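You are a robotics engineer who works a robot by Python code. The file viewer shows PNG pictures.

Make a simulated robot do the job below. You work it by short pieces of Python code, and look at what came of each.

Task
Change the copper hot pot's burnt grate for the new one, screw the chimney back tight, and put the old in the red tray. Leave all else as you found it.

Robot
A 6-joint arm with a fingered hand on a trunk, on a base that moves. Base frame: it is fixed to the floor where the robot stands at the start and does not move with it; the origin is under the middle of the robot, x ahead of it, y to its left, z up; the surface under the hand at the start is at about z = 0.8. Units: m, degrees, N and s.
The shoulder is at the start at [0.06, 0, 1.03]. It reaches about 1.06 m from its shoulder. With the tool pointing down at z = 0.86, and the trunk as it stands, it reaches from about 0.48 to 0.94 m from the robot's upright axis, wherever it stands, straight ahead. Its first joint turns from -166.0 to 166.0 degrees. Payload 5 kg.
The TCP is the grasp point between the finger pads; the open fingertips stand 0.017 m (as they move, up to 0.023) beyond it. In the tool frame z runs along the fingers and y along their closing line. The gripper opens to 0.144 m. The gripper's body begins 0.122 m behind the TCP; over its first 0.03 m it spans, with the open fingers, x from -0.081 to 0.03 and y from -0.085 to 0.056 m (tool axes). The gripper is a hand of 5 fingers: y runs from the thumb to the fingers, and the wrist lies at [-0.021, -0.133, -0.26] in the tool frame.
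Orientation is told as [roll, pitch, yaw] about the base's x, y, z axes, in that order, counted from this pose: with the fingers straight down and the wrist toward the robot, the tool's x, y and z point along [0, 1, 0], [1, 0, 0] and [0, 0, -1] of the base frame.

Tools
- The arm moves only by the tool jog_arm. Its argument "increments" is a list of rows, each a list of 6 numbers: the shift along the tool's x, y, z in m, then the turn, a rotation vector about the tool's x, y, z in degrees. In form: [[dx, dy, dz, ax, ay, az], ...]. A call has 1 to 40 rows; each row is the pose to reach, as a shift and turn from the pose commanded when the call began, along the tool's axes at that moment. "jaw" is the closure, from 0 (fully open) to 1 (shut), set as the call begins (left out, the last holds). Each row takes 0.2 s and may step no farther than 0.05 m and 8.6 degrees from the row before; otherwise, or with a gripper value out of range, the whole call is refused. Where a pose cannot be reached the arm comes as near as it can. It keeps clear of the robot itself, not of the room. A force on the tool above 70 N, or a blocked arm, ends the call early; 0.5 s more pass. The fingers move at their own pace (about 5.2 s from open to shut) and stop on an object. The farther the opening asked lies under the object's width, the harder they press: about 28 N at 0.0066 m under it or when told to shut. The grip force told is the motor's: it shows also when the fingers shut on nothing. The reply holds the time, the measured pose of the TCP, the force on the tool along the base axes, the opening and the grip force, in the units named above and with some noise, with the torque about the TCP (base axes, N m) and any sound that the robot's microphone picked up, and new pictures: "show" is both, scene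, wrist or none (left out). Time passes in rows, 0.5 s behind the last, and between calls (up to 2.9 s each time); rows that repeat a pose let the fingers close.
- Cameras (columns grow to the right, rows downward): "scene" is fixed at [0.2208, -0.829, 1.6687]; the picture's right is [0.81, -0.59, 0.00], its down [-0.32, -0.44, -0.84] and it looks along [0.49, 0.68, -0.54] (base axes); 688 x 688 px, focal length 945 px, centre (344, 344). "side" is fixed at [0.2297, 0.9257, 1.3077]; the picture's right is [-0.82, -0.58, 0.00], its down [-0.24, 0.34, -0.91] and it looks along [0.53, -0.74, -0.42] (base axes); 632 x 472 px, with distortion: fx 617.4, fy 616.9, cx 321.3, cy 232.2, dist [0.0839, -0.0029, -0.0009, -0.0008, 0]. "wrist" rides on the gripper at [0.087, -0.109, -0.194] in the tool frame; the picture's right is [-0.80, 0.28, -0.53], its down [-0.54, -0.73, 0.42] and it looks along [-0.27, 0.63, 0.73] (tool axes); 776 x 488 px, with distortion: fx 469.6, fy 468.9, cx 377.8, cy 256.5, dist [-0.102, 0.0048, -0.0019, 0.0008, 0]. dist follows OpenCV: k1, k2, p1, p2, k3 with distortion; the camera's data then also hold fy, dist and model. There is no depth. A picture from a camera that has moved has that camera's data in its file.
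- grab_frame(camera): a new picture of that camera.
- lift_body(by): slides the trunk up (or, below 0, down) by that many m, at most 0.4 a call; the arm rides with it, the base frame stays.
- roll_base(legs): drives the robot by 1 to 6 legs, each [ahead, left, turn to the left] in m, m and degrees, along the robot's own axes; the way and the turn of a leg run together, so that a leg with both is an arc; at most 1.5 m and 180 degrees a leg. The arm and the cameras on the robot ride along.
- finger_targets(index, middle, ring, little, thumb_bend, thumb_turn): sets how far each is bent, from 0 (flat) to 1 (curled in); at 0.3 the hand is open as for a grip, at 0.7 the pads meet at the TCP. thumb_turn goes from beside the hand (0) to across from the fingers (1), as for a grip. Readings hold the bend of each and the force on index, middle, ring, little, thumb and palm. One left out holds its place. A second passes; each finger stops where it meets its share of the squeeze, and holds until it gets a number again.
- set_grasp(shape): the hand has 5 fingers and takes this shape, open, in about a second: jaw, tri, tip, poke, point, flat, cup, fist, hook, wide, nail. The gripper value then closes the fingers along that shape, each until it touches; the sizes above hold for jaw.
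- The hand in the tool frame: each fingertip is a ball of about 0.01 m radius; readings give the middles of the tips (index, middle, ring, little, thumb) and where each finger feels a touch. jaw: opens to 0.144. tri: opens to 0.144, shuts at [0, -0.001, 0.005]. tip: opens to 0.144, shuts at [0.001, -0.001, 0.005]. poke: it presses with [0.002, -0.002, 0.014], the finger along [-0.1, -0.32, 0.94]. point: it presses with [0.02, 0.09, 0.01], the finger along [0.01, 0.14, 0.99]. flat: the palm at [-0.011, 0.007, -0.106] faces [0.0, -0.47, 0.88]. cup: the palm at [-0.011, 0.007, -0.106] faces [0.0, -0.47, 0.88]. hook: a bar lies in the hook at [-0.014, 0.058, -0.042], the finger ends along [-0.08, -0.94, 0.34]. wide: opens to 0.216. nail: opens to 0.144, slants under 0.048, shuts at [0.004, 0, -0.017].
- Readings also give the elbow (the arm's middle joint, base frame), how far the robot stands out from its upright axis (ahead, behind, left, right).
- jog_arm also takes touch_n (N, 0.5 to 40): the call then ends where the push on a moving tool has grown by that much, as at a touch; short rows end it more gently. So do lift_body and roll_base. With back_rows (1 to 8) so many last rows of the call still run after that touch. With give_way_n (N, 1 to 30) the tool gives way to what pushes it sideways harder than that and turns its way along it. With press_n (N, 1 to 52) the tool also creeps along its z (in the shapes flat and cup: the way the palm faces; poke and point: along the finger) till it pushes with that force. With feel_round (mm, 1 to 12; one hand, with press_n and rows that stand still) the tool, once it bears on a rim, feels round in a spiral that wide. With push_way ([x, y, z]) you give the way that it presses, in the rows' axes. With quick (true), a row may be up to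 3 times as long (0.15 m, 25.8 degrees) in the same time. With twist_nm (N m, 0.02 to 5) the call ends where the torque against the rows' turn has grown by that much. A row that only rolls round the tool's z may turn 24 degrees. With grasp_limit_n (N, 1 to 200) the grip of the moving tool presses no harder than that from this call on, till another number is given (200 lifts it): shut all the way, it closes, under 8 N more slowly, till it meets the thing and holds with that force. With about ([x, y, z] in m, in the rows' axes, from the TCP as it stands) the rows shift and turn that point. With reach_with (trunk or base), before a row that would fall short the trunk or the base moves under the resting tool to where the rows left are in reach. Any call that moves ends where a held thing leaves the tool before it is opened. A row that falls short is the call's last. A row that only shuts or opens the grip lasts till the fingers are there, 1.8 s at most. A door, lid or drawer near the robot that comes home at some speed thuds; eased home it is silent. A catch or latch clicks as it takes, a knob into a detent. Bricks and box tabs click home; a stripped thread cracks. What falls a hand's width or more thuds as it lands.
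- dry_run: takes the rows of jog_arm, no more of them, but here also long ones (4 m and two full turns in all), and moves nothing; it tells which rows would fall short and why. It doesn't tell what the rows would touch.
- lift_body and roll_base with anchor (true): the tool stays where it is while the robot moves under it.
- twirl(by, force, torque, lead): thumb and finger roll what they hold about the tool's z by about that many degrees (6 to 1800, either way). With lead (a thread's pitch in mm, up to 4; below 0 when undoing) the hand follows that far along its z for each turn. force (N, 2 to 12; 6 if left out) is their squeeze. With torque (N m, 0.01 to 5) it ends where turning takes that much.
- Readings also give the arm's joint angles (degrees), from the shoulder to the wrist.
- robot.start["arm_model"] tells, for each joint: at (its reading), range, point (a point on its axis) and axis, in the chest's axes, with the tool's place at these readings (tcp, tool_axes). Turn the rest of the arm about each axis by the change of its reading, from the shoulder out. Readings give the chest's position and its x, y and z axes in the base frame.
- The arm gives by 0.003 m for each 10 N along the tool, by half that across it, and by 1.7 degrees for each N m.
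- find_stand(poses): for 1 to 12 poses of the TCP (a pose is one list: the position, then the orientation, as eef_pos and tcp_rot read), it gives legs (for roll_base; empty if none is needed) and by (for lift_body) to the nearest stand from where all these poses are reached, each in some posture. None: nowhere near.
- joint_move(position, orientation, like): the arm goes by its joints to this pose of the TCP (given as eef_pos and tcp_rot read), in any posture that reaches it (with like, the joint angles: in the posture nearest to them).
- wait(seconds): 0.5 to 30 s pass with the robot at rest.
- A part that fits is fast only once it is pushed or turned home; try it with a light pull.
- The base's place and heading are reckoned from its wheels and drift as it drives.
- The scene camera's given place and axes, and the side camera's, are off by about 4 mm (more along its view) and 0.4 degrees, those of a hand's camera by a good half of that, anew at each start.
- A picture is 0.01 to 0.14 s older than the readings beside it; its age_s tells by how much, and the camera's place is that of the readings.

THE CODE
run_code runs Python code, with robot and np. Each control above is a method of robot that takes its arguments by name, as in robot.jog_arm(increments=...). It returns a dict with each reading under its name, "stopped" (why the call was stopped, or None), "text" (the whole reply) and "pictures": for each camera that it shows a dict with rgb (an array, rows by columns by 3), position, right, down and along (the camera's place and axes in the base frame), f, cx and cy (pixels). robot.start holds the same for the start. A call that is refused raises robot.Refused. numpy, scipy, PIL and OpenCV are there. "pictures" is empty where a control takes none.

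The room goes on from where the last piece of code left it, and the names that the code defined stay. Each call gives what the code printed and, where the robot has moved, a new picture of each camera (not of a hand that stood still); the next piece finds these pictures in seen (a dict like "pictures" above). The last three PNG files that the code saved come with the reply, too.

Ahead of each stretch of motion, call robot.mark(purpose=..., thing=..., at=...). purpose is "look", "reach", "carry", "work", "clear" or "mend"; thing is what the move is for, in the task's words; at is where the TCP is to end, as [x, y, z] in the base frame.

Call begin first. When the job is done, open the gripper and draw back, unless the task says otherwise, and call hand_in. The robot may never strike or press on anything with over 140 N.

Request:
begin()

```text
The code runs in /workdir/runs/start0.
t: 0.0
eef_pos: [0.5006, -0.199, 1.0281]
tcp_rot: [0.0, 0.0, 0.0]
wrist_force: [-0.1, -1.4, 0.5]
wrist_torque: [0.0, 0.0, 0.02]
width: 0.1437
grip_force: 0.0
shape: jaw
bend: [0.3, 0.3, 0.3, 0.3, 0.3, 0.97]
finger forces: [0.1, 0.1, 0.1, 0.1, 0.1, 0.0]
fingertips: [[0.0093, 0.0811, 0.0053], [-0.0158, 0.082, 0.0059], [-0.0391, 0.0829, 0.0002], [-0.0604, 0.0795, -0.0262], [0.0003, -0.0833, 0.0021]]
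joint angles: [35.7, -10.0, 0.0, 119.1, 17.2, 50.9, -66.4]
elbow: [0.0382, 0.0126, 1.3869]
trunk travel left (down, up): [-0.439, 0.151]
robot x, y, heading: [0.0007, -0.0, 0.2]
stands out: [0.608, 0.319, 0.319, 0.319]
chest position: [0.0006, -0.0004, 1.0296]
chest axes: [[1.0, 0.0, -0.0004], [0.0, 1.0, 0.0001], [0.0004, -0.0001, 1.0]]
at 0 s; pictures: scene, wrist, side
```

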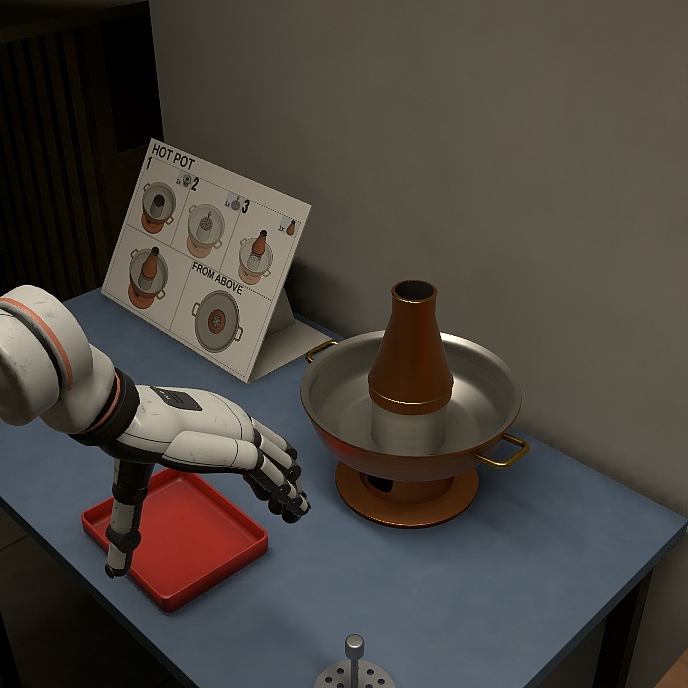

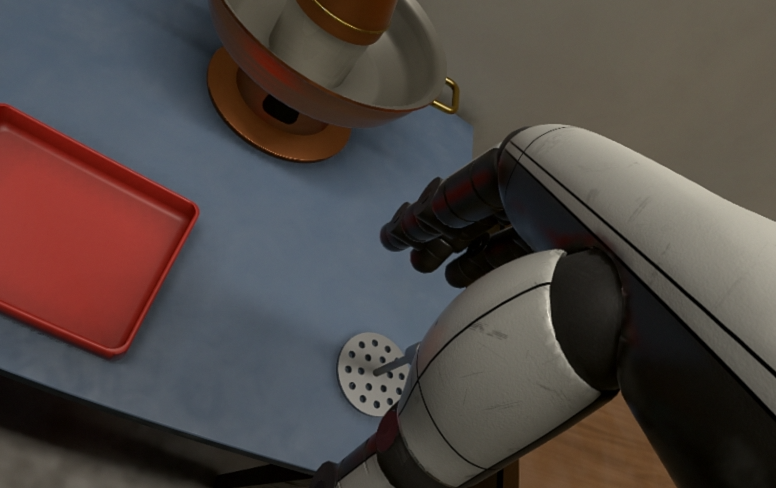

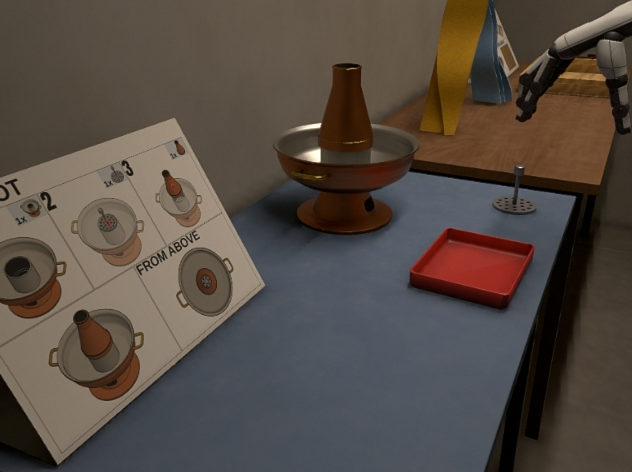

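```python
from PIL import Image
import cv2
s=robot.start
print({k:v for k,v in s.items() if k not in('pictures','text')})
for k,p in s['pictures'].items():
    print(k,{a:b for a,b in p.items() if a!='rgb'})
def crop(p,box,sc,name):
    im=Image.fromarray(p['rgb'] if isinstance(p,dict) else p).crop(box)
    im=im.resize((int(im.width*sc),int(im.height*sc)),Image.BICUBIC); im.save(name)
P=s['pictures']
crop(P['scene'],(90,120,330,390),4,'a.png')
crop(P['side'],(0,110,280,470),3.5,'b.png')
crop(P['scene'],(280,260,550,540),4,'c.png')
```

```text
{'stopped': None, 't': 0.0, 'eef_pos': [0.5006, -0.199, 1.0281], 'tcp_rot': [0.0, 0.0, 0.0], 'wrist_force': [-0.1, -1.4, 0.5], 'wrist_torque': [0.0, 0.0, 0.02], 'width': 0.1437, 'grip_force': 0.0, 'shape': 'jaw', 'bend': [0.3, 0.3, 0.3, 0.3, 0.3, 0.97], 'finger forces': [0.1, 0.1, 0.1, 0.1, 0.1, 0.0], 'fingertips': [[0.0093, 0.0811, 0.0053], [-0.0158, 0.082, 0.0059], [-0.0391, 0.0829, 0.0002], [-0.0604, 0.0795, -0.0262], [0.0003, -0.0833, 0.0021]], 'joint angles': [35.7, -10.0, 0.0, 119.1, 17.2, 50.9, -66.4], 'elbow': [0.0382, 0.0126, 1.3869], 'trunk travel left (down, up)': [-0.439, 0.151], 'robot x, y, heading': [0.0007, -0.0, 0.2], 'stands out': [0.608, 0.319, 0.319, 0.319], 'chest position': [0.0006, -0.0004, 1.0296], 'chest axes': [[1.0, 0.0, -0.0004], [0.0, 1.0, 0.0001], [0.0004, -0.0001, 1.0]], 'arm_model': {'at': [35.72, -10.0, 0.0, 119.07, 17.15, 50.93, -66.36], 'range': [[-164.0, 164.0], [-84.0, 118.0], [0.0, 0.0], [2.0, 147.0], [-164.0, 164.0], [-164.0, 164.0], [-172.0, 172.0]], 'point': [[0.0597, 0.0, -0.1714], [0.0596, 0.0001, 0.0003], [0.0446, 0.0108, 0.1048], [0.0409, 0.0134, 0.3554], [0.152, -0.0665, 0.3496], [0.3661, -0.2204, 0.2585], [0.4082, -0.2204, 0.2026]], 'axis': [[0.0004, -0.0001, -1.0], [0.5838, 0.8119, 0.0002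], [0.0, 0.0, 0.0], [0.5838, 0.8119, 0.0002], [0.7675, -0.5518, -0.3264], [0.9346, 0.3471, 0.0783], [0.6021, -0.0002, -0.7984]], 'slides': [False, False, False, False, False, False, False], 'tcp': [0.4995, -0.1992, -0.0016], 'tool_axes': [[0.0002, 1.0, -0.0001], [1.0, -0.0002, 0.0004], [0.0004, -0.0001, -1.0]]}}
scene {'position': array([ 0.2208, -0.829 ,  1.6687]), 'right': array([ 0.8099, -0.5865,  0.    ]), 'down': array([-0.3184, -0.4398, -0.8398]), 'along': array([ 0.4925,  0.6802, -0.5429]), 'f': 945.1, 'cx': 344.0, 'cy': 344.0, 'age_s': 0.113}
wrist {'position': array([ 0.3905, -0.1133,  1.2218]), 'right': array([ 0.2839, -0.7963,  0.5341]), 'down': array([-0.7264, -0.5422, -0.4221]), 'along': array([ 0.6258, -0.2682, -0.7324]), 'f': 469.6, 'cx': 377.8, 'cy': 256.5, 'fy': 468.9, 'dist': array([-0.102 ,  0.0048, -0.0019,  0.0008,  0.    ]), 'model': 'radial', 'age_s': 0.028}
side {'position': array([0.2297, 0.9257, 1.3077]), 'right': array([-0.8152, -0.5792,  0.    ]), 'down': array([-0.2429,  0.3418, -0.9078]), 'along': array([ 0.5258, -0.7401, -0.4193]), 'f': 617.4, 'cx': 321.3, 'cy': 232.2, 'fy': 616.9, 'dist': array([ 0.0839, -0.0029, -0.0009, -0.0008,  0.    ]), 'model': 'radial', 'age_s': 0.088}
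at 0 s; pictures: a.png, b.png, c.png
```

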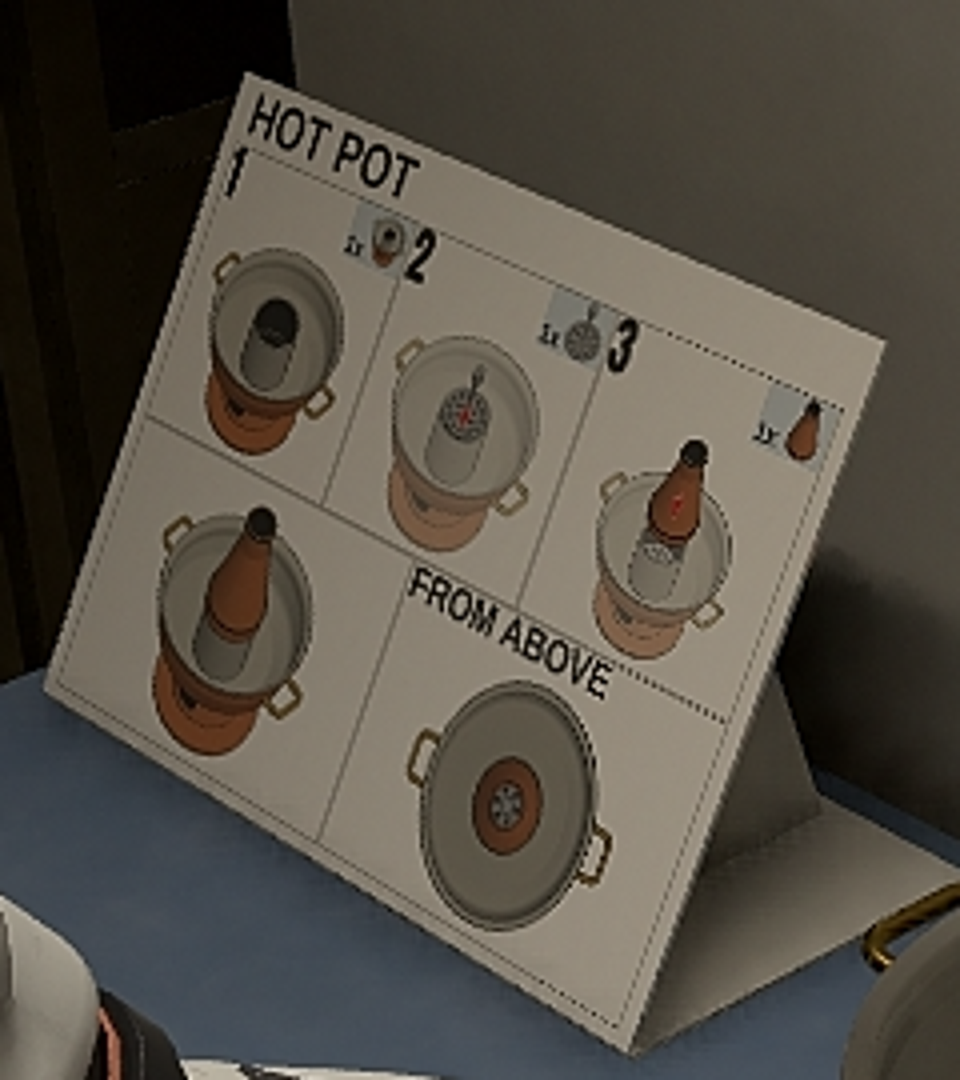

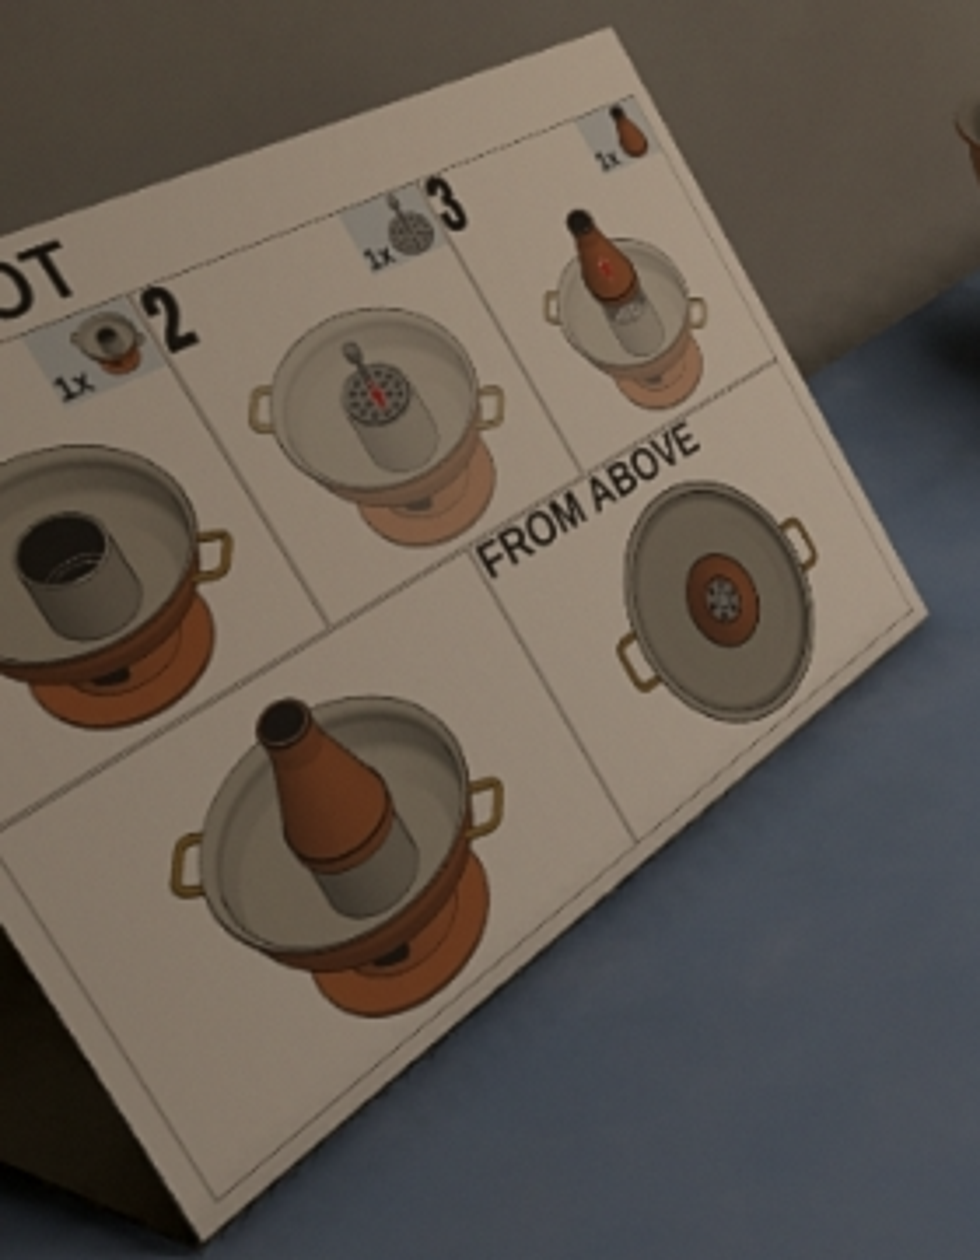

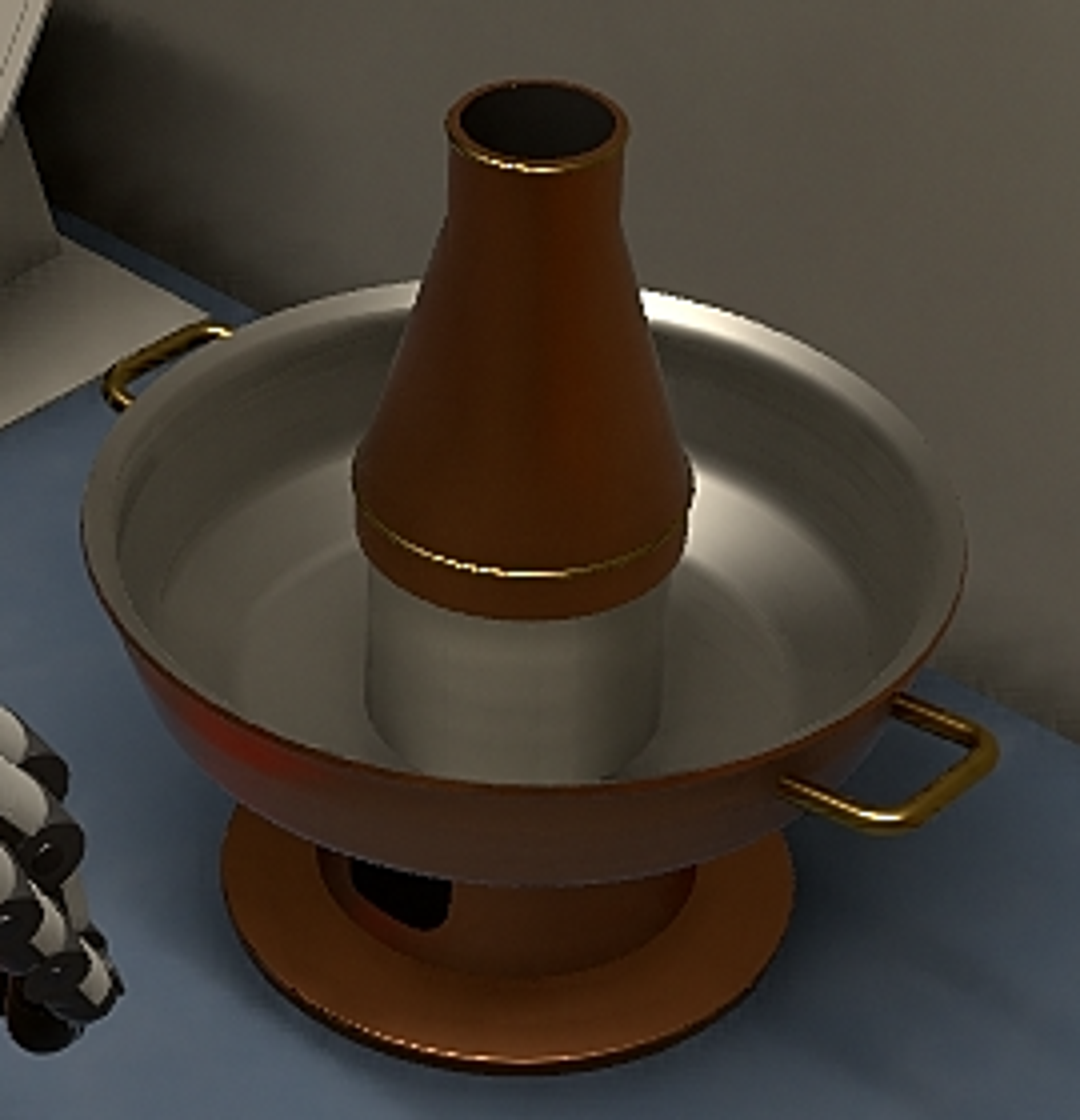

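```python
def grab(cam,n=6):
    ims=[]
    for i in range(n):
        r=robot.grab_frame(camera=cam); p=r['pictures'][cam]; ims.append(p['rgb'].astype(float))
    p=dict(p); p['rgb']=np.mean(ims,0).round().astype(np.uint8); return p
def KD(p):
    K=np.array([[p['f'],0,p['cx']],[0,p.get('fy',p['f']),p['cy']],[0,0,1.]]); D=np.array(p.get('dist',np.zeros(5)),float); return K,D
def Rc(p): return np.array([p['right'],p['down'],p['along']],float)
def proj(p,X):
    X=np.atleast_2d(np.array(X,float)); K,D=KD(p)
    Y=(X-p['position'])@Rc(p).T
    return cv2.projectPoints(Y,np.zeros(3),np.zeros(3),K,D)[0].reshape(-1,2)
def ray(p,uv):
    K,D=KD(p); n=cv2.undistortPoints(np.array(uv,float).reshape(1,1,2),K,D).ravel()
    d=np.array([n[0],n[1],1])@Rc(p); return d/np.linalg.norm(d)
def onz(p,uv,z):
    d=ray(p,uv); return p['position']+d*(z-p['position'][2])/d[2]
def tri(*obs):
    A=np.zeros((3,3));b=np.zeros(3)
    for p,uv in obs:
        d=ray(p,uv);M=np.eye(3)-np.outer(d,d);A+=M;b+=M@p['position']
    X=np.linalg.solve(A,b)
    return X,[ (proj(p,X)[0]-uv).round(1) for p,uv in obs]
from PIL import ImageDraw
def view(p,box,sc,name,curves=(),gam=0.7,grid=True):
    a=(255*(p['rgb']/255.)**gam).astype(np.uint8)
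    im=Image.fromarray(a).crop(box); im=im.resize((int(im.width*sc),int(im.height*sc)),Image.BICUBIC)
    d=ImageDraw.Draw(im)
    if grid:
        st=10 if sc>=5 else 20 if sc>=2.5 else 50
        for x in range((box[0]//st+1)*st,box[2],st):
            X=(x+.5-box[0])*sc; d.line([X,0,X,8],fill=(255,255,0)); d.text((X-8,9),str(x),fill=(255,255,0))
        for y in range((box[1]//st+1)*st,box[3],st):
            Y=(y+.5-box[1])*sc; d.line([0,Y,8,Y],fill=(255,255,0)); d.text((10,Y-5),str(y),fill=(255,255,0))
    for c in curves:
        uv=proj(p,c)
        for u,v in uv:
            X=(u+.5-box[0])*sc;Y=(v+.5-box[1])*sc; d.ellipse([X-1,Y-1,X+1,Y+1],fill=(0,255,0))
    im.save(name)
def circ(x,y,z,r,n=48):
    t=np.linspace(0,2*np.pi,n,endpoint=False); return np.c_[x+r*np.cos(t),y+r*np.sin(t),z+0*t]
S0={c:grab(c) for c in('scene','side','wrist')}
view(S0['side'],(260,50,430,240),6,'a.png')
view(S0['side'],(400,150,560,320),6,'b.png')
view(S0['scene'],(300,620,410,688),9,'c.png')
print(robot.grab_frame(camera='side')['text'])
```

```text
taken
at 0 s; pictures: a.png, b.png, c.png
```

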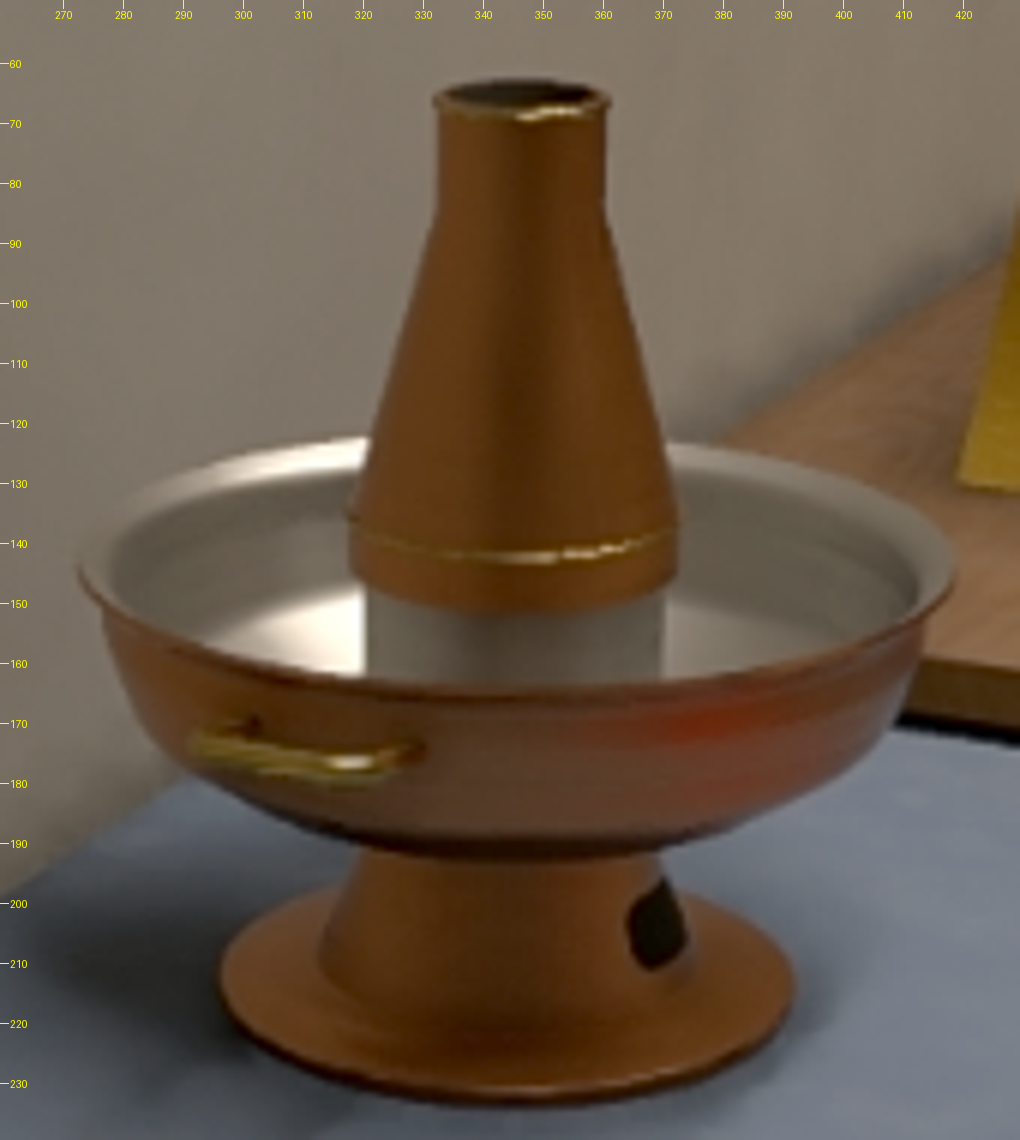

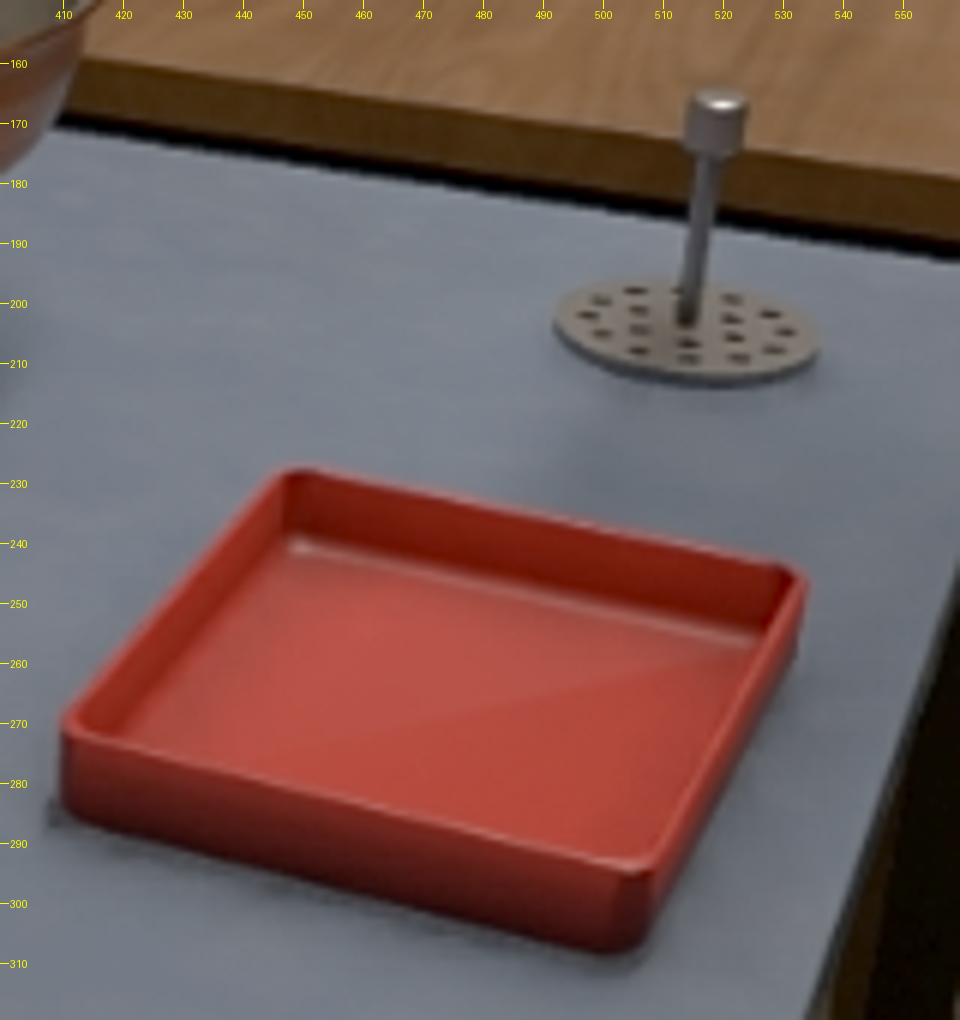

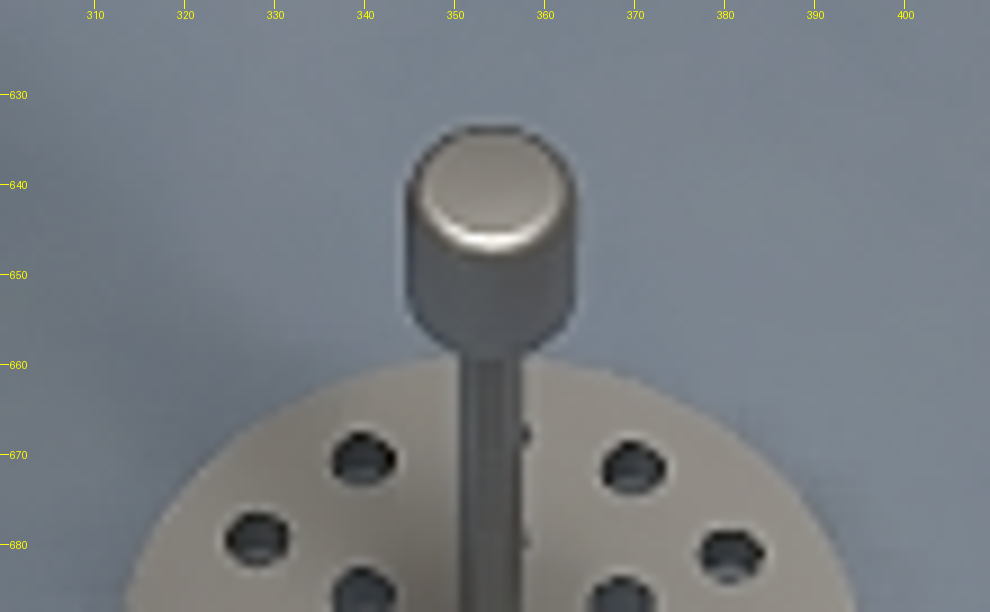

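```python
sc,sd,wr=S0['scene'],S0['side'],S0['wrist']
print('chim top',tri((sc,(414.0,291.0)),(sd,(346.5,66.0))))
print('knob top',tri((sc,(354.1,640.3)),(sd,(519.3,166.3))))
print('grate c',tri((wr,(376,373)),(sd,(514,203.3))))
print('base c',tri((sc,(406.5,481)),(sd,(344,212))))
view(wr,(320,310,440,430),8,'a.png')
view(wr,(190,0,480,180),3.5,'b.png')
view(sc,(70,450,290,620),5,'c.png')
```

```text
chim top (array([ 0.87704343, -0.06886639,  1.10089564]), [array([ 0.5, -1.7]), array([0.6, 1. ])])
knob top (array([ 0.60711694, -0.31232901,  0.89124737]), [array([-0.4,  0.5]), array([-0.2, -0.2])])
grate c (array([ 0.60643639, -0.30970629,  0.8099249 ]), [array([-0.3,  0.9]), array([-0.4, -0.3])])
base c (array([ 0.87759674, -0.07279022,  0.80186338]), [array([ 1.4, -2.5]), array([1.3, 1.4])])
at 0 s; pictures: a.png, b.png, c.png
```

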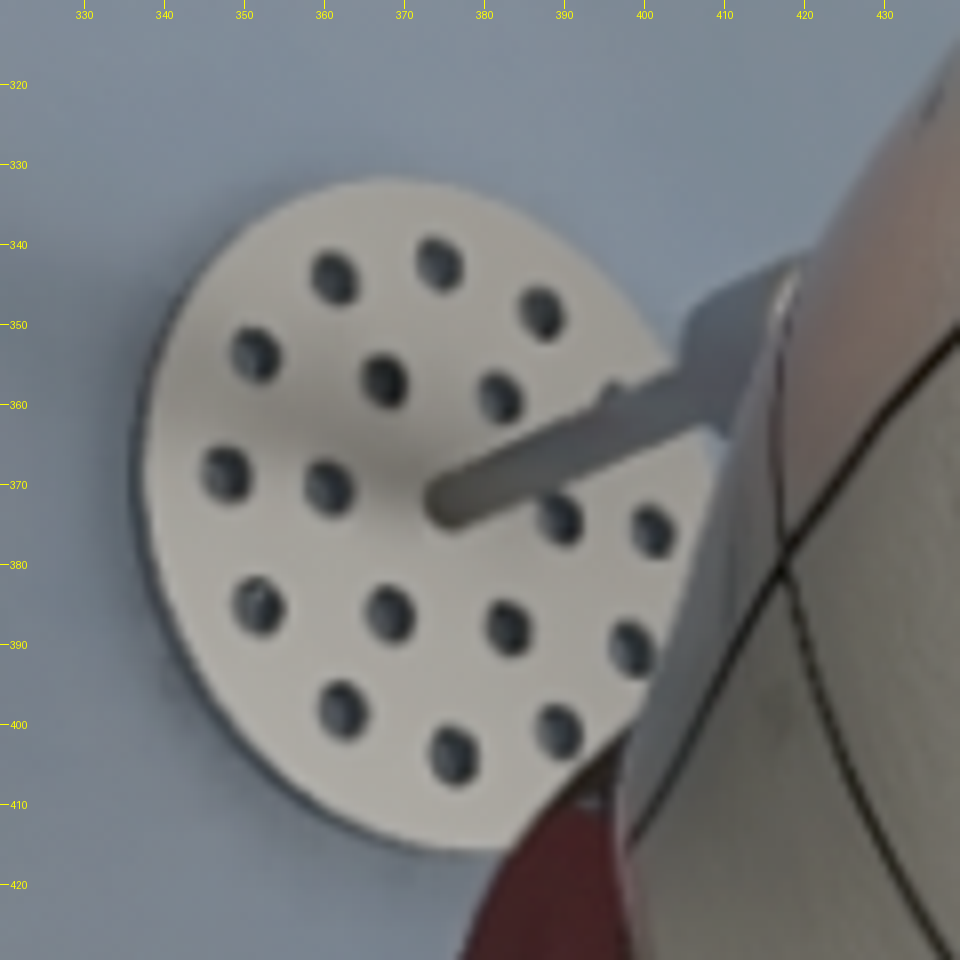

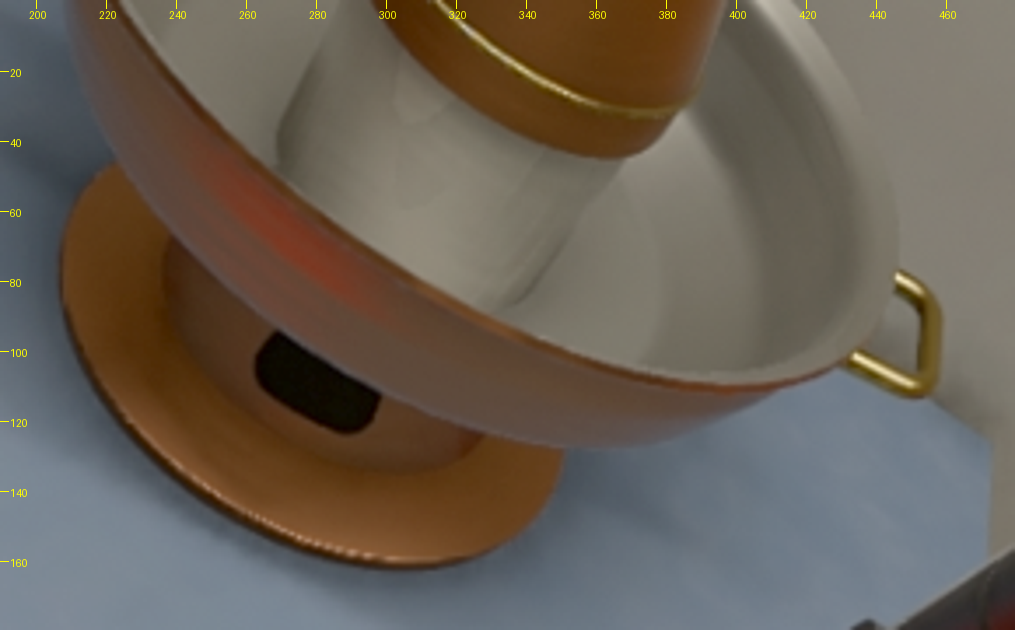

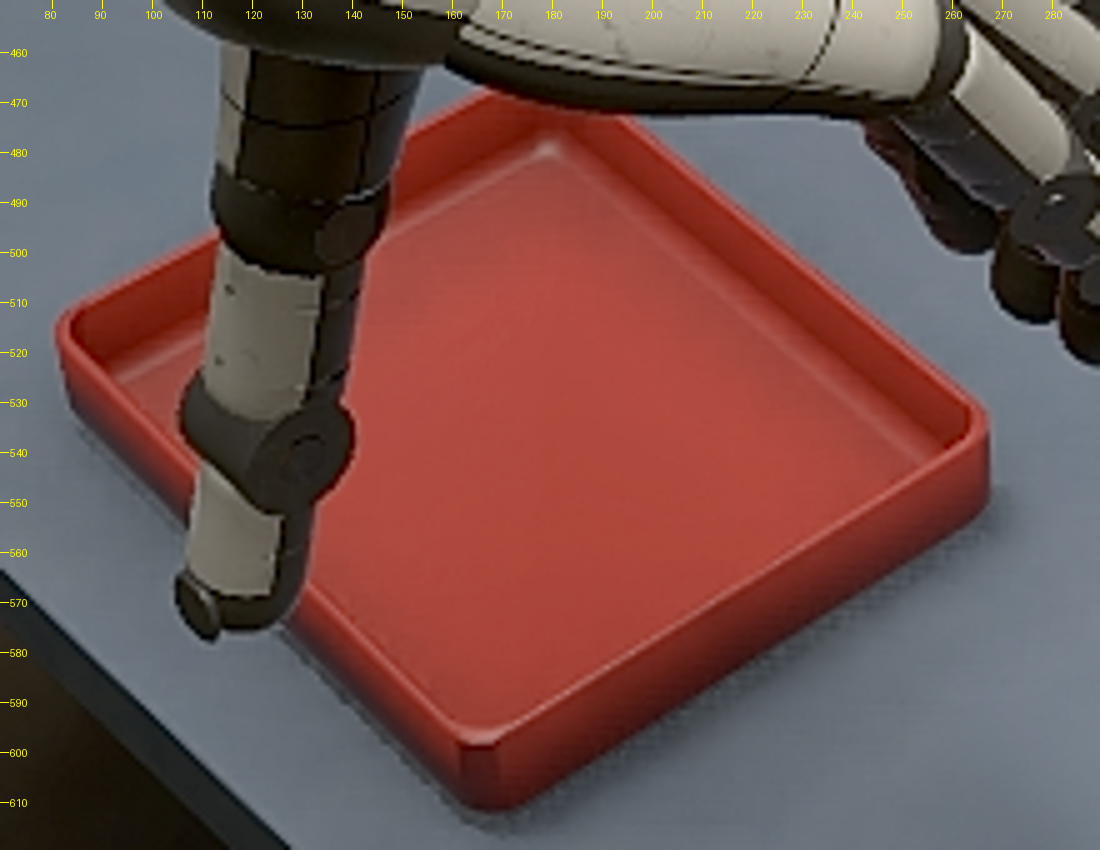

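```python
from scipy.optimize import least_squares
from scipy.spatial.transform import Rotation as Rot
from scipy.ndimage import map_coordinates
def adj(p,d):
    q=dict(p); R=Rot.from_rotvec(np.radians(d[3:6])).as_matrix()
    q['position']=p['position']+d[:3]
    for k in('right','down','along'): q[k]=R@p[k]
    return q
def px(box,s,pts): return np.array([[box[0]+x/s-.5,box[1]+y/s-.5] for x,y in pts])
def cdist(p,c,uv):
    q=proj(p,circ(*c,n=360)); out=[]
    cen=q.mean(0)
    for w in uv:
        i=np.argmin(((q-w)**2).sum(1)); t=q[(i+1)%360]-q[i-1]; n=np.array([t[1],-t[0]]); n/=np.linalg.norm(n)
        if n@(q[i]-cen)<0:n=-n
        out.append((w-q[i])@n)
    return np.array(out)
E={ 'top':{'scene':px((280,260),4,[(445,125),(630,128),(537,79),(537,176)]),'side':px((260,50),6,[(432,101),(612,101),(522,79),(522,122)])},
 'ring':{'scene':px((280,260),4,[(351,475),(695,480),(525,574),(420,552),(620,556)]),'side':px((260,50),6,[(345,517),(684,520),(530,557),(420,551),(620,549)]),'wrist':px((190,0),3.5,[(440,3),(500,55),(570,97),(640,114),(685,106)])},
 'skirt':{'scene':px((280,260),4,[(525,621),(420,598),(620,603)]),'side':px((260,50),6,[(515,616),(400,603),(630,603),(349,570),(680,572)]),'wrist':px((190,0),3.5,[(410,58),(480,112),(550,146),(610,157)])},
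 'rim':{'scene':px((280,260),4,[(82,520),(968,550),(540,787),(410,281),(660,290)]),'side':px((260,50),6,[(77,562),(958,568),(520,688),(360,436),(680,441)]),'wrist':px((190,0),3.5,[(120,0),(270,172),(480,303),(730,384),(898,250),(860,110)])},
 'base':{'scene':px((280,260),4,[(221,870),(795,890),(510,1063)]),'side':px((260,50),6,[(219,970),(795,982),(520,1094)]),'wrist':px((190,0),3.5,[(62,270),(200,491),(400,562),(562,460)])},
 'disc':{'scene':px((300,620),9,[(126,600),(857,605),(450,355),(540,356),(250,430),(740,440)]),'side':px((400,150),6,[(553,318),(821,340),(700,377),(660,278)]),'wrist':px((320,310),8,[(143,460),(390,178),(460,850),(640,325),(230,735),(200,275)])}}
PT=[{'scene':(165.5,597.5),'side':(532.3,245),'wrist':(118.5,353)},{'scene':(265.3,533.5),'side':(448.5,228),'wrist':(196,208.5)},{'scene':(82.7,516),'side':(505,293.5)},{'side':(410.7,270),'wrist':(2,106)}]
names=['top','ring','skirt','rim','base']
def unpack(v):
    cams={c:adj(S0[c],v[6*i:6*i+6]) for i,c in enumerate(('scene','side','wrist'))}
    cx,cy=v[18:20]; C={n:(cx,cy,v[20+2*i],v[21+2*i]) for i,n in enumerate(names)}
    C['disc']=tuple(v[30:34]); return cams,C,v[34],v[35:43].reshape(4,2),v[43]
def res(v):
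    cams,C,kz,T,tz=unpack(v); r=[]
    for i,s_ in enumerate((1,1,.55)): r+=list(v[6*i:6*i+3]/(.004*s_))+list(v[6*i+3:6*i+6]/(.3*s_))
    for n in E:
        for c in E[n]: r+=list(cdist(cams[c],C[n],E[n][c])/.5)
    for i,o in enumerate(PT):
        for c in o: r+=list((proj(cams[c],[*T[i],tz])[0]-o[c])/1.)
    g=C['disc']
    for c,uv in(('scene',(354.1,640.3)),('side',(519.3,166.3))): r+=list((proj(cams[c],[g[0],g[1],kz])[0]-uv)/.4)
    for c,uv in(('wrist',(375.3,372.3)),('side',(514,203))): r+=list((proj(cams[c],g[:3])[0]-uv)/.4)
    r.append((g[2]-C['base'][2])/.002)
    return np.array(r)
v0=np.r_[np.zeros(18),.877,-.07,1.1,.028,.965,.055,.95,.053,.95,.145,.807,.1,.607,-.311,.807,.045,.89,.52,-.08,.66,-.08,.52,.1,.66,.1,.83]
f=least_squares(res,v0,loss='soft_l1',x_scale=np.r_[([.004]*3+[.3]*3)*3,[.002]*26])
cams,C,kz,T,tz=unpack(f.x); np.set_printoptions(precision=4,suppress=True,linewidth=160)
print(f.x[:18].reshape(3,6)); 
for n in C: print(n,np.array(C[n]))
print(kz,T,tz, np.sqrt(np.mean(f.fun**2)))
print(np.sqrt(np.diag(np.linalg.inv(f.jac.T@f.jac)))[18:])
ADJ={c:f.x[6*i:6*i+6].copy() for i,c in enumerate(('scene','side','wrist'))}
cur=[circ(*C[n]) for n in C]
view(cams['scene'],(280,260,550,540),4,'a.png',cur); view(cams['side'],(260,50,550,240),4,'b.png',cur); view(cams['wrist'],(190,0,480,430),2.5,'c.png',cur)
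zt=C['disc'][2]-.004
for uv in[(687,519),(520,430),(340,337),(100,289),(0,500),(190,687),(520,687)]: print('scene',uv,onz(cams['scene'],uv,zt))
for uv in[(576,196),(490,471),(290,180),(410,172)]: print('side',uv,onz(cams['side'],uv,zt))
```

```text
[[-0.0007 -0.0011  0.002   0.2935  0.0668 -0.0363]
 [ 0.0002 -0.0021  0.0037  0.1471  0.164   0.1878]
 [ 0.0002  0.001  -0.0017  0.0015 -0.0854 -0.0321]]
top [ 0.8783 -0.0639  1.1014  0.0285]
ring [ 0.8783 -0.0639  0.9729  0.0558]
skirt [ 0.8783 -0.0639  0.9537  0.0541]
rim [ 0.8783 -0.0639  0.9599  0.143 ]
base [ 0.8783 -0.0639  0.8079  0.0991]
disc [ 0.6081 -0.3076  0.8085  0.0447]
0.8923792552720607 [[ 0.4976 -0.0869]
 [ 0.6473 -0.0679]
 [ 0.476   0.1004]
 [ 0.6255  0.1176]] 0.8302167752986472 0.8021097959127923
[0.003  0.0024 0.003  0.0005 0.0031 0.0005 0.0032 0.0008 0.0032 0.0006 0.0036 0.0005 0.0023 0.0024 0.0035 0.0003 0.0033 0.0023 0.0023 0.0025 0.0024 0.0024
 0.003  0.0026 0.0026 0.0034]
scene (687, 519) [ 1.1232 -0.3468  0.8045]
scene (520, 430) [ 1.0817 -0.0811  0.8045]
scene (340, 337) [1.0174 0.2871 0.8045]
scene (100, 289) [0.7539 0.6895 0.8045]
scene (0, 500) [0.4054 0.2241 0.8045]
scene (190, 687) [ 0.4707 -0.194   0.8045]
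scene (520, 687) [ 0.7597 -0.4049  0.8045]
side (576, 196) [ 0.5177 -0.4381  0.8045]
side (490, 471) [0.3715 0.4197 0.8045]
side (290, 180) [ 1.0925 -0.1554  0.8045]
side (410, 172) [ 0.8884 -0.3711  0.8045]
at 0 s; pictures: a.png, b.png, c.png
```

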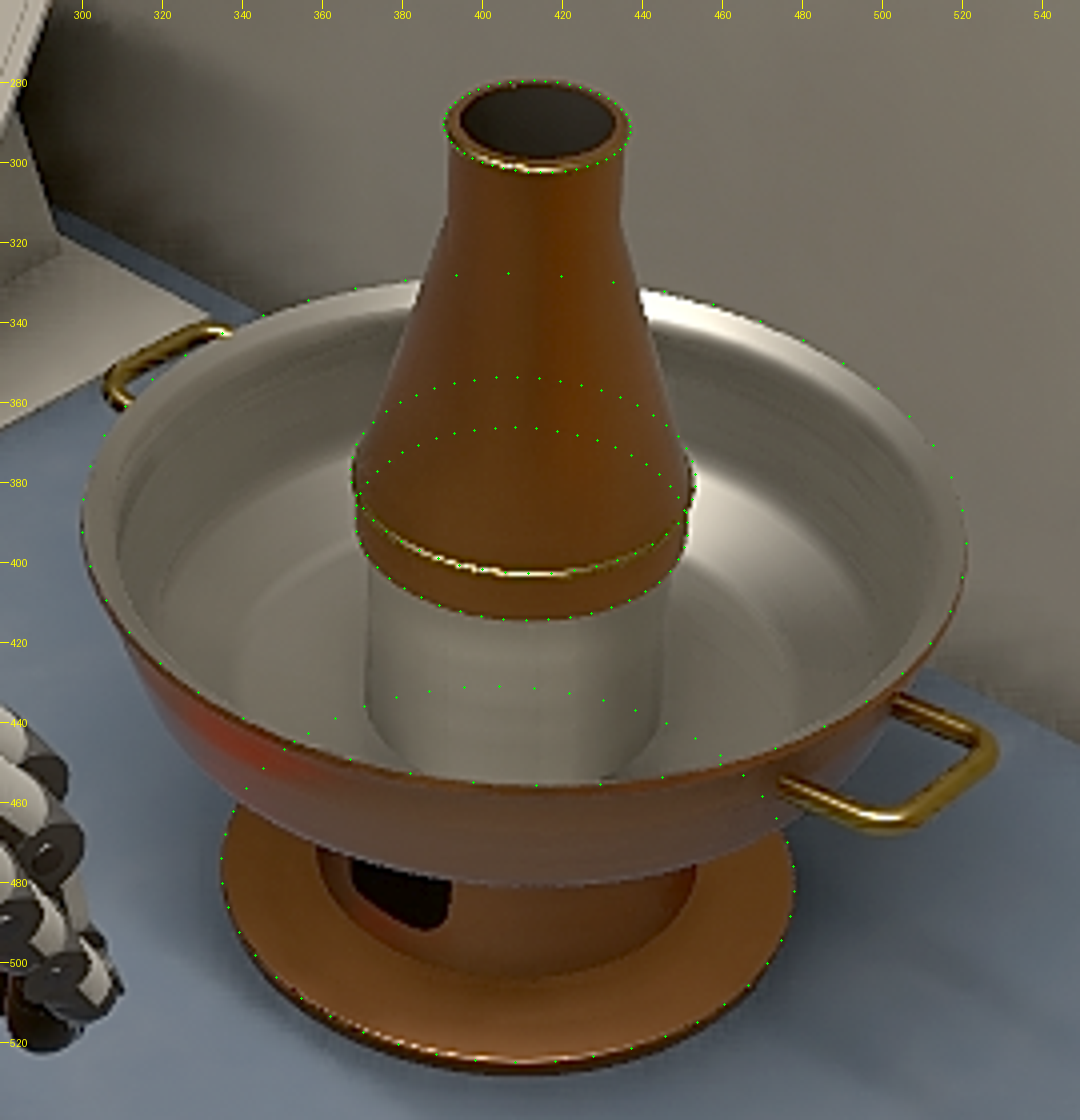

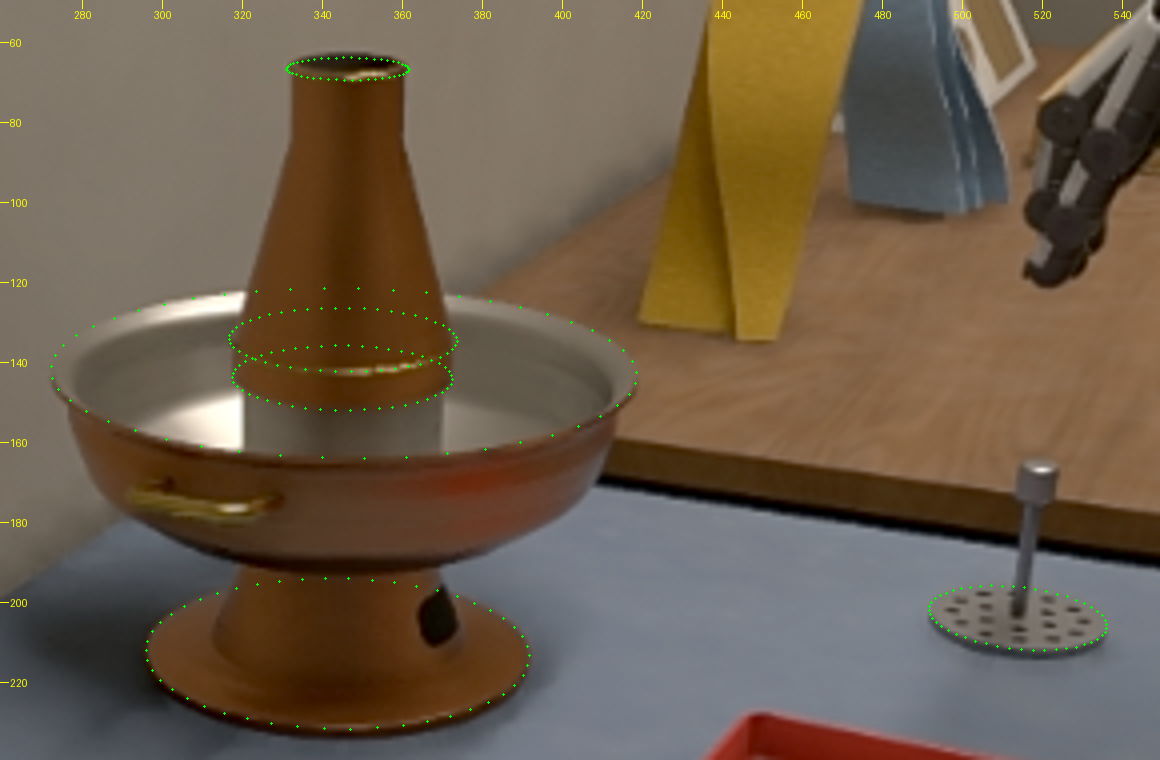

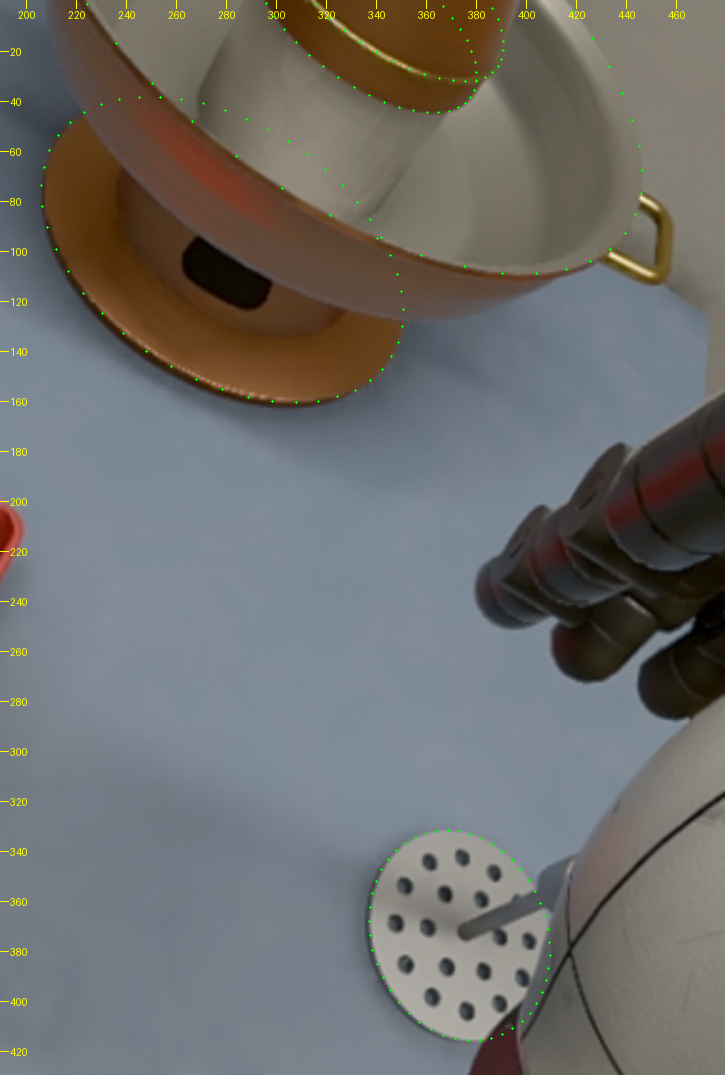

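```python
AM=robot.start['arm_model']; J=[0,1,3,4,5,6]
q0=np.array(AM['at']); rng=np.array(AM['range'])
R0=np.array([[0,1,0],[1,0,0],[0,0,-1.]]).T
def Rof(rpy): return Rot.from_euler('xyz',rpy,degrees=True).as_matrix()@R0
def fk(q,pts=False):
    R=np.eye(3);t=np.zeros(3);P_=[]
    for j in J:
        a=np.array(AM['axis'][j]);a=a/np.linalg.norm(a);p=np.array(AM['point'][j])
        P_.append(R@p+t)
        Rj=Rot.from_rotvec(a*np.radians(q[j]-q0[j])).as_matrix()
        t=t+R@(p-Rj@p);R=R@Rj
    o=(R@np.array(AM['tcp'])+t,R@np.array(AM['tool_axes']).T)
    return o+(P_,) if pts else o
def ik(pos,R,qs,chest):
    def r(x):
        q=np.zeros(7);q[J]=x;p,Rr=fk(q)
        return np.r_[p+chest-pos,.3*Rot.from_matrix(Rr@R.T).as_rotvec()]
    x0=np.clip(np.array(qs,float)[J],rng[J,0]+.01,rng[J,1]-.01)
    s=least_squares(r,x0,bounds=(rng[J,0],rng[J,1]),x_scale=50,max_nfev=40);q=np.zeros(7);q[J]=s.x
    return q,np.linalg.norm(s.fun)
POT=np.array([.8783,-.0639])
for chest in([0,0,1.03],[0,0,1.17],[.1,0,1.03],[.1,0,1.17]):
    print(chest)
    q=q0
    for a in np.linspace(0,1,6): q,e=ik((1-a)*(np.array(AM['tcp'])+chest)+a*np.r_[POT,1.092],Rof([0,0,0]),q,np.array(chest))
    qc=q
    for sg in(1,-1):
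        q=qc
        for y in range(0,181,15):
            q,e=ik(np.r_[POT,1.092],Rof([0,0,sg*y]),q,np.array(chest))
            print('  ',sg*y,q.round(0),round(e,3))
            if e>.003:break
```

```text
[0, 0, 1.03]
   0 [  7.  51.   0.  26. -17.  78. -30.] 0.0
   15 [ 10.  59.   0.  12. -11.  89. -50.] 0.005
   0 [  7.  51.   0.  26. -17.  78. -30.] 0.0
   -15 [  4.  49.   0.  30. -29.  76. -10.] 0.0
   -30 [  1.  53.   0.  23. -42.  85.   5.] 0.0
   -45 [ -1.  59.   0.  12. -56.  97.  14.] 0.008
[0, 0, 1.17]
   0 [  7.  46.   0.  55.  -7.  50. -23.] 0.0
   15 [ 10.  49.   0.  49.   4.  57. -48.] 0.0
   30 [ 12.  57.   0.  35.   7.  72. -69.] 0.0
   45 [ 13.  70.   0.  12.   4.  92. -87.] 0.009
   0 [  7.  46.   0.  55.  -7.  50. -23.] 0.0
   -15 [  4.  45.   0.  57. -23.  50.   3.] 0.0
   -30 [  1.  46.   0.  54. -38.  57.  24.] 0.0
   -45 [ -1.  51.   0.  47. -50.  69.  38.] 0.0
   -60 [ -3.  59.   0.  31. -60.  88.  43.] 0.0
   -75 [ -4.  70.   0.  12. -70. 107.  43.] 0.014
[0.1, 0, 1.03]
   0 [  8.  24.   0.  69.  -9.  59. -26.] 0.0
   15 [ 11.  27.   0.  65.   1.  65. -50.] 0.0
   30 [ 14.  32.   0.  57.   6.  76. -71.] 0.0
   45 [ 15.  40.   0.  45.   5.  92. -90.] 0.0
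   60 [  16.   57.    0.   15.   -4.  118. -108.] 0.0
   75 [  16.   60.    0.   12.   -7.  128. -126.] 0.024
   0 [  8.  24.   0.  69.  -9.  59. -26.] 0.0
   -15 [  5.  23.   0.  71. -24.  58.  -2.] 0.0
   -30 [  2.  24.   0.  69. -38.  64.  18.] 0.0
   -45 [ -1.  28.   0.  64. -50.  75.  33.] 0.0
   -60 [ -4.  33.   0.  56. -60.  90.  41.] 0.0
   -75 [ -5.  41.   0.  43. -71. 108.  44.] 0.0
   -90 [ -6.  59.   0.  12. -92. 139.  29.] 0.003
   -105 [  -6.   60.    0.   12. -102.  151.   33.] 0.027
[0.1, 0, 1.17]
   0 [  8.  27.   0.  85.  -0.  37. -24.] 0.0
   15 [ 11.  30.   0.  81.  14.  45. -54.] 0.0
   30 [ 14.  34.   0.  74.  19.  57. -76.] 0.0
   45 [ 15.  40.   0.  65.  17.  71. -94.] 0.0
   60 [  16.   47.    0.   52.   12.   88. -110.] 0.0
   75 [  16.   58.    0.   33.    2.  108. -126.] 0.0
   90 [  15.   70.    0.   12.  -10.  131. -145.] 0.014
   0 [  8.  27.   0.  85.  -0.  37. -24.] 0.0
   -15 [  5.  26.   0.  86. -21.  37.   8.] 0.0
   -30 [  2.  27.   0.  84. -39.  44.  34.] 0.0
   -45 [ -1.  30.   0.  80. -51.  56.  51.] 0.0
   -60 [ -4.  34.   0.  73. -58.  71.  60.] 0.0
   -75 [ -5.  40.   0.  64. -64.  87.  66.] 0.0
   -90 [ -6.  48.   0.  51. -70. 104.  67.] 0.0
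   -105 [ -5.  60.   0.  30. -81. 128.  61.] 0.0
   -120 [ -5.  70.   0.  12. -98. 153.  50.] 0.017
at 0 s; pictures: none, as the robot has not moved
```

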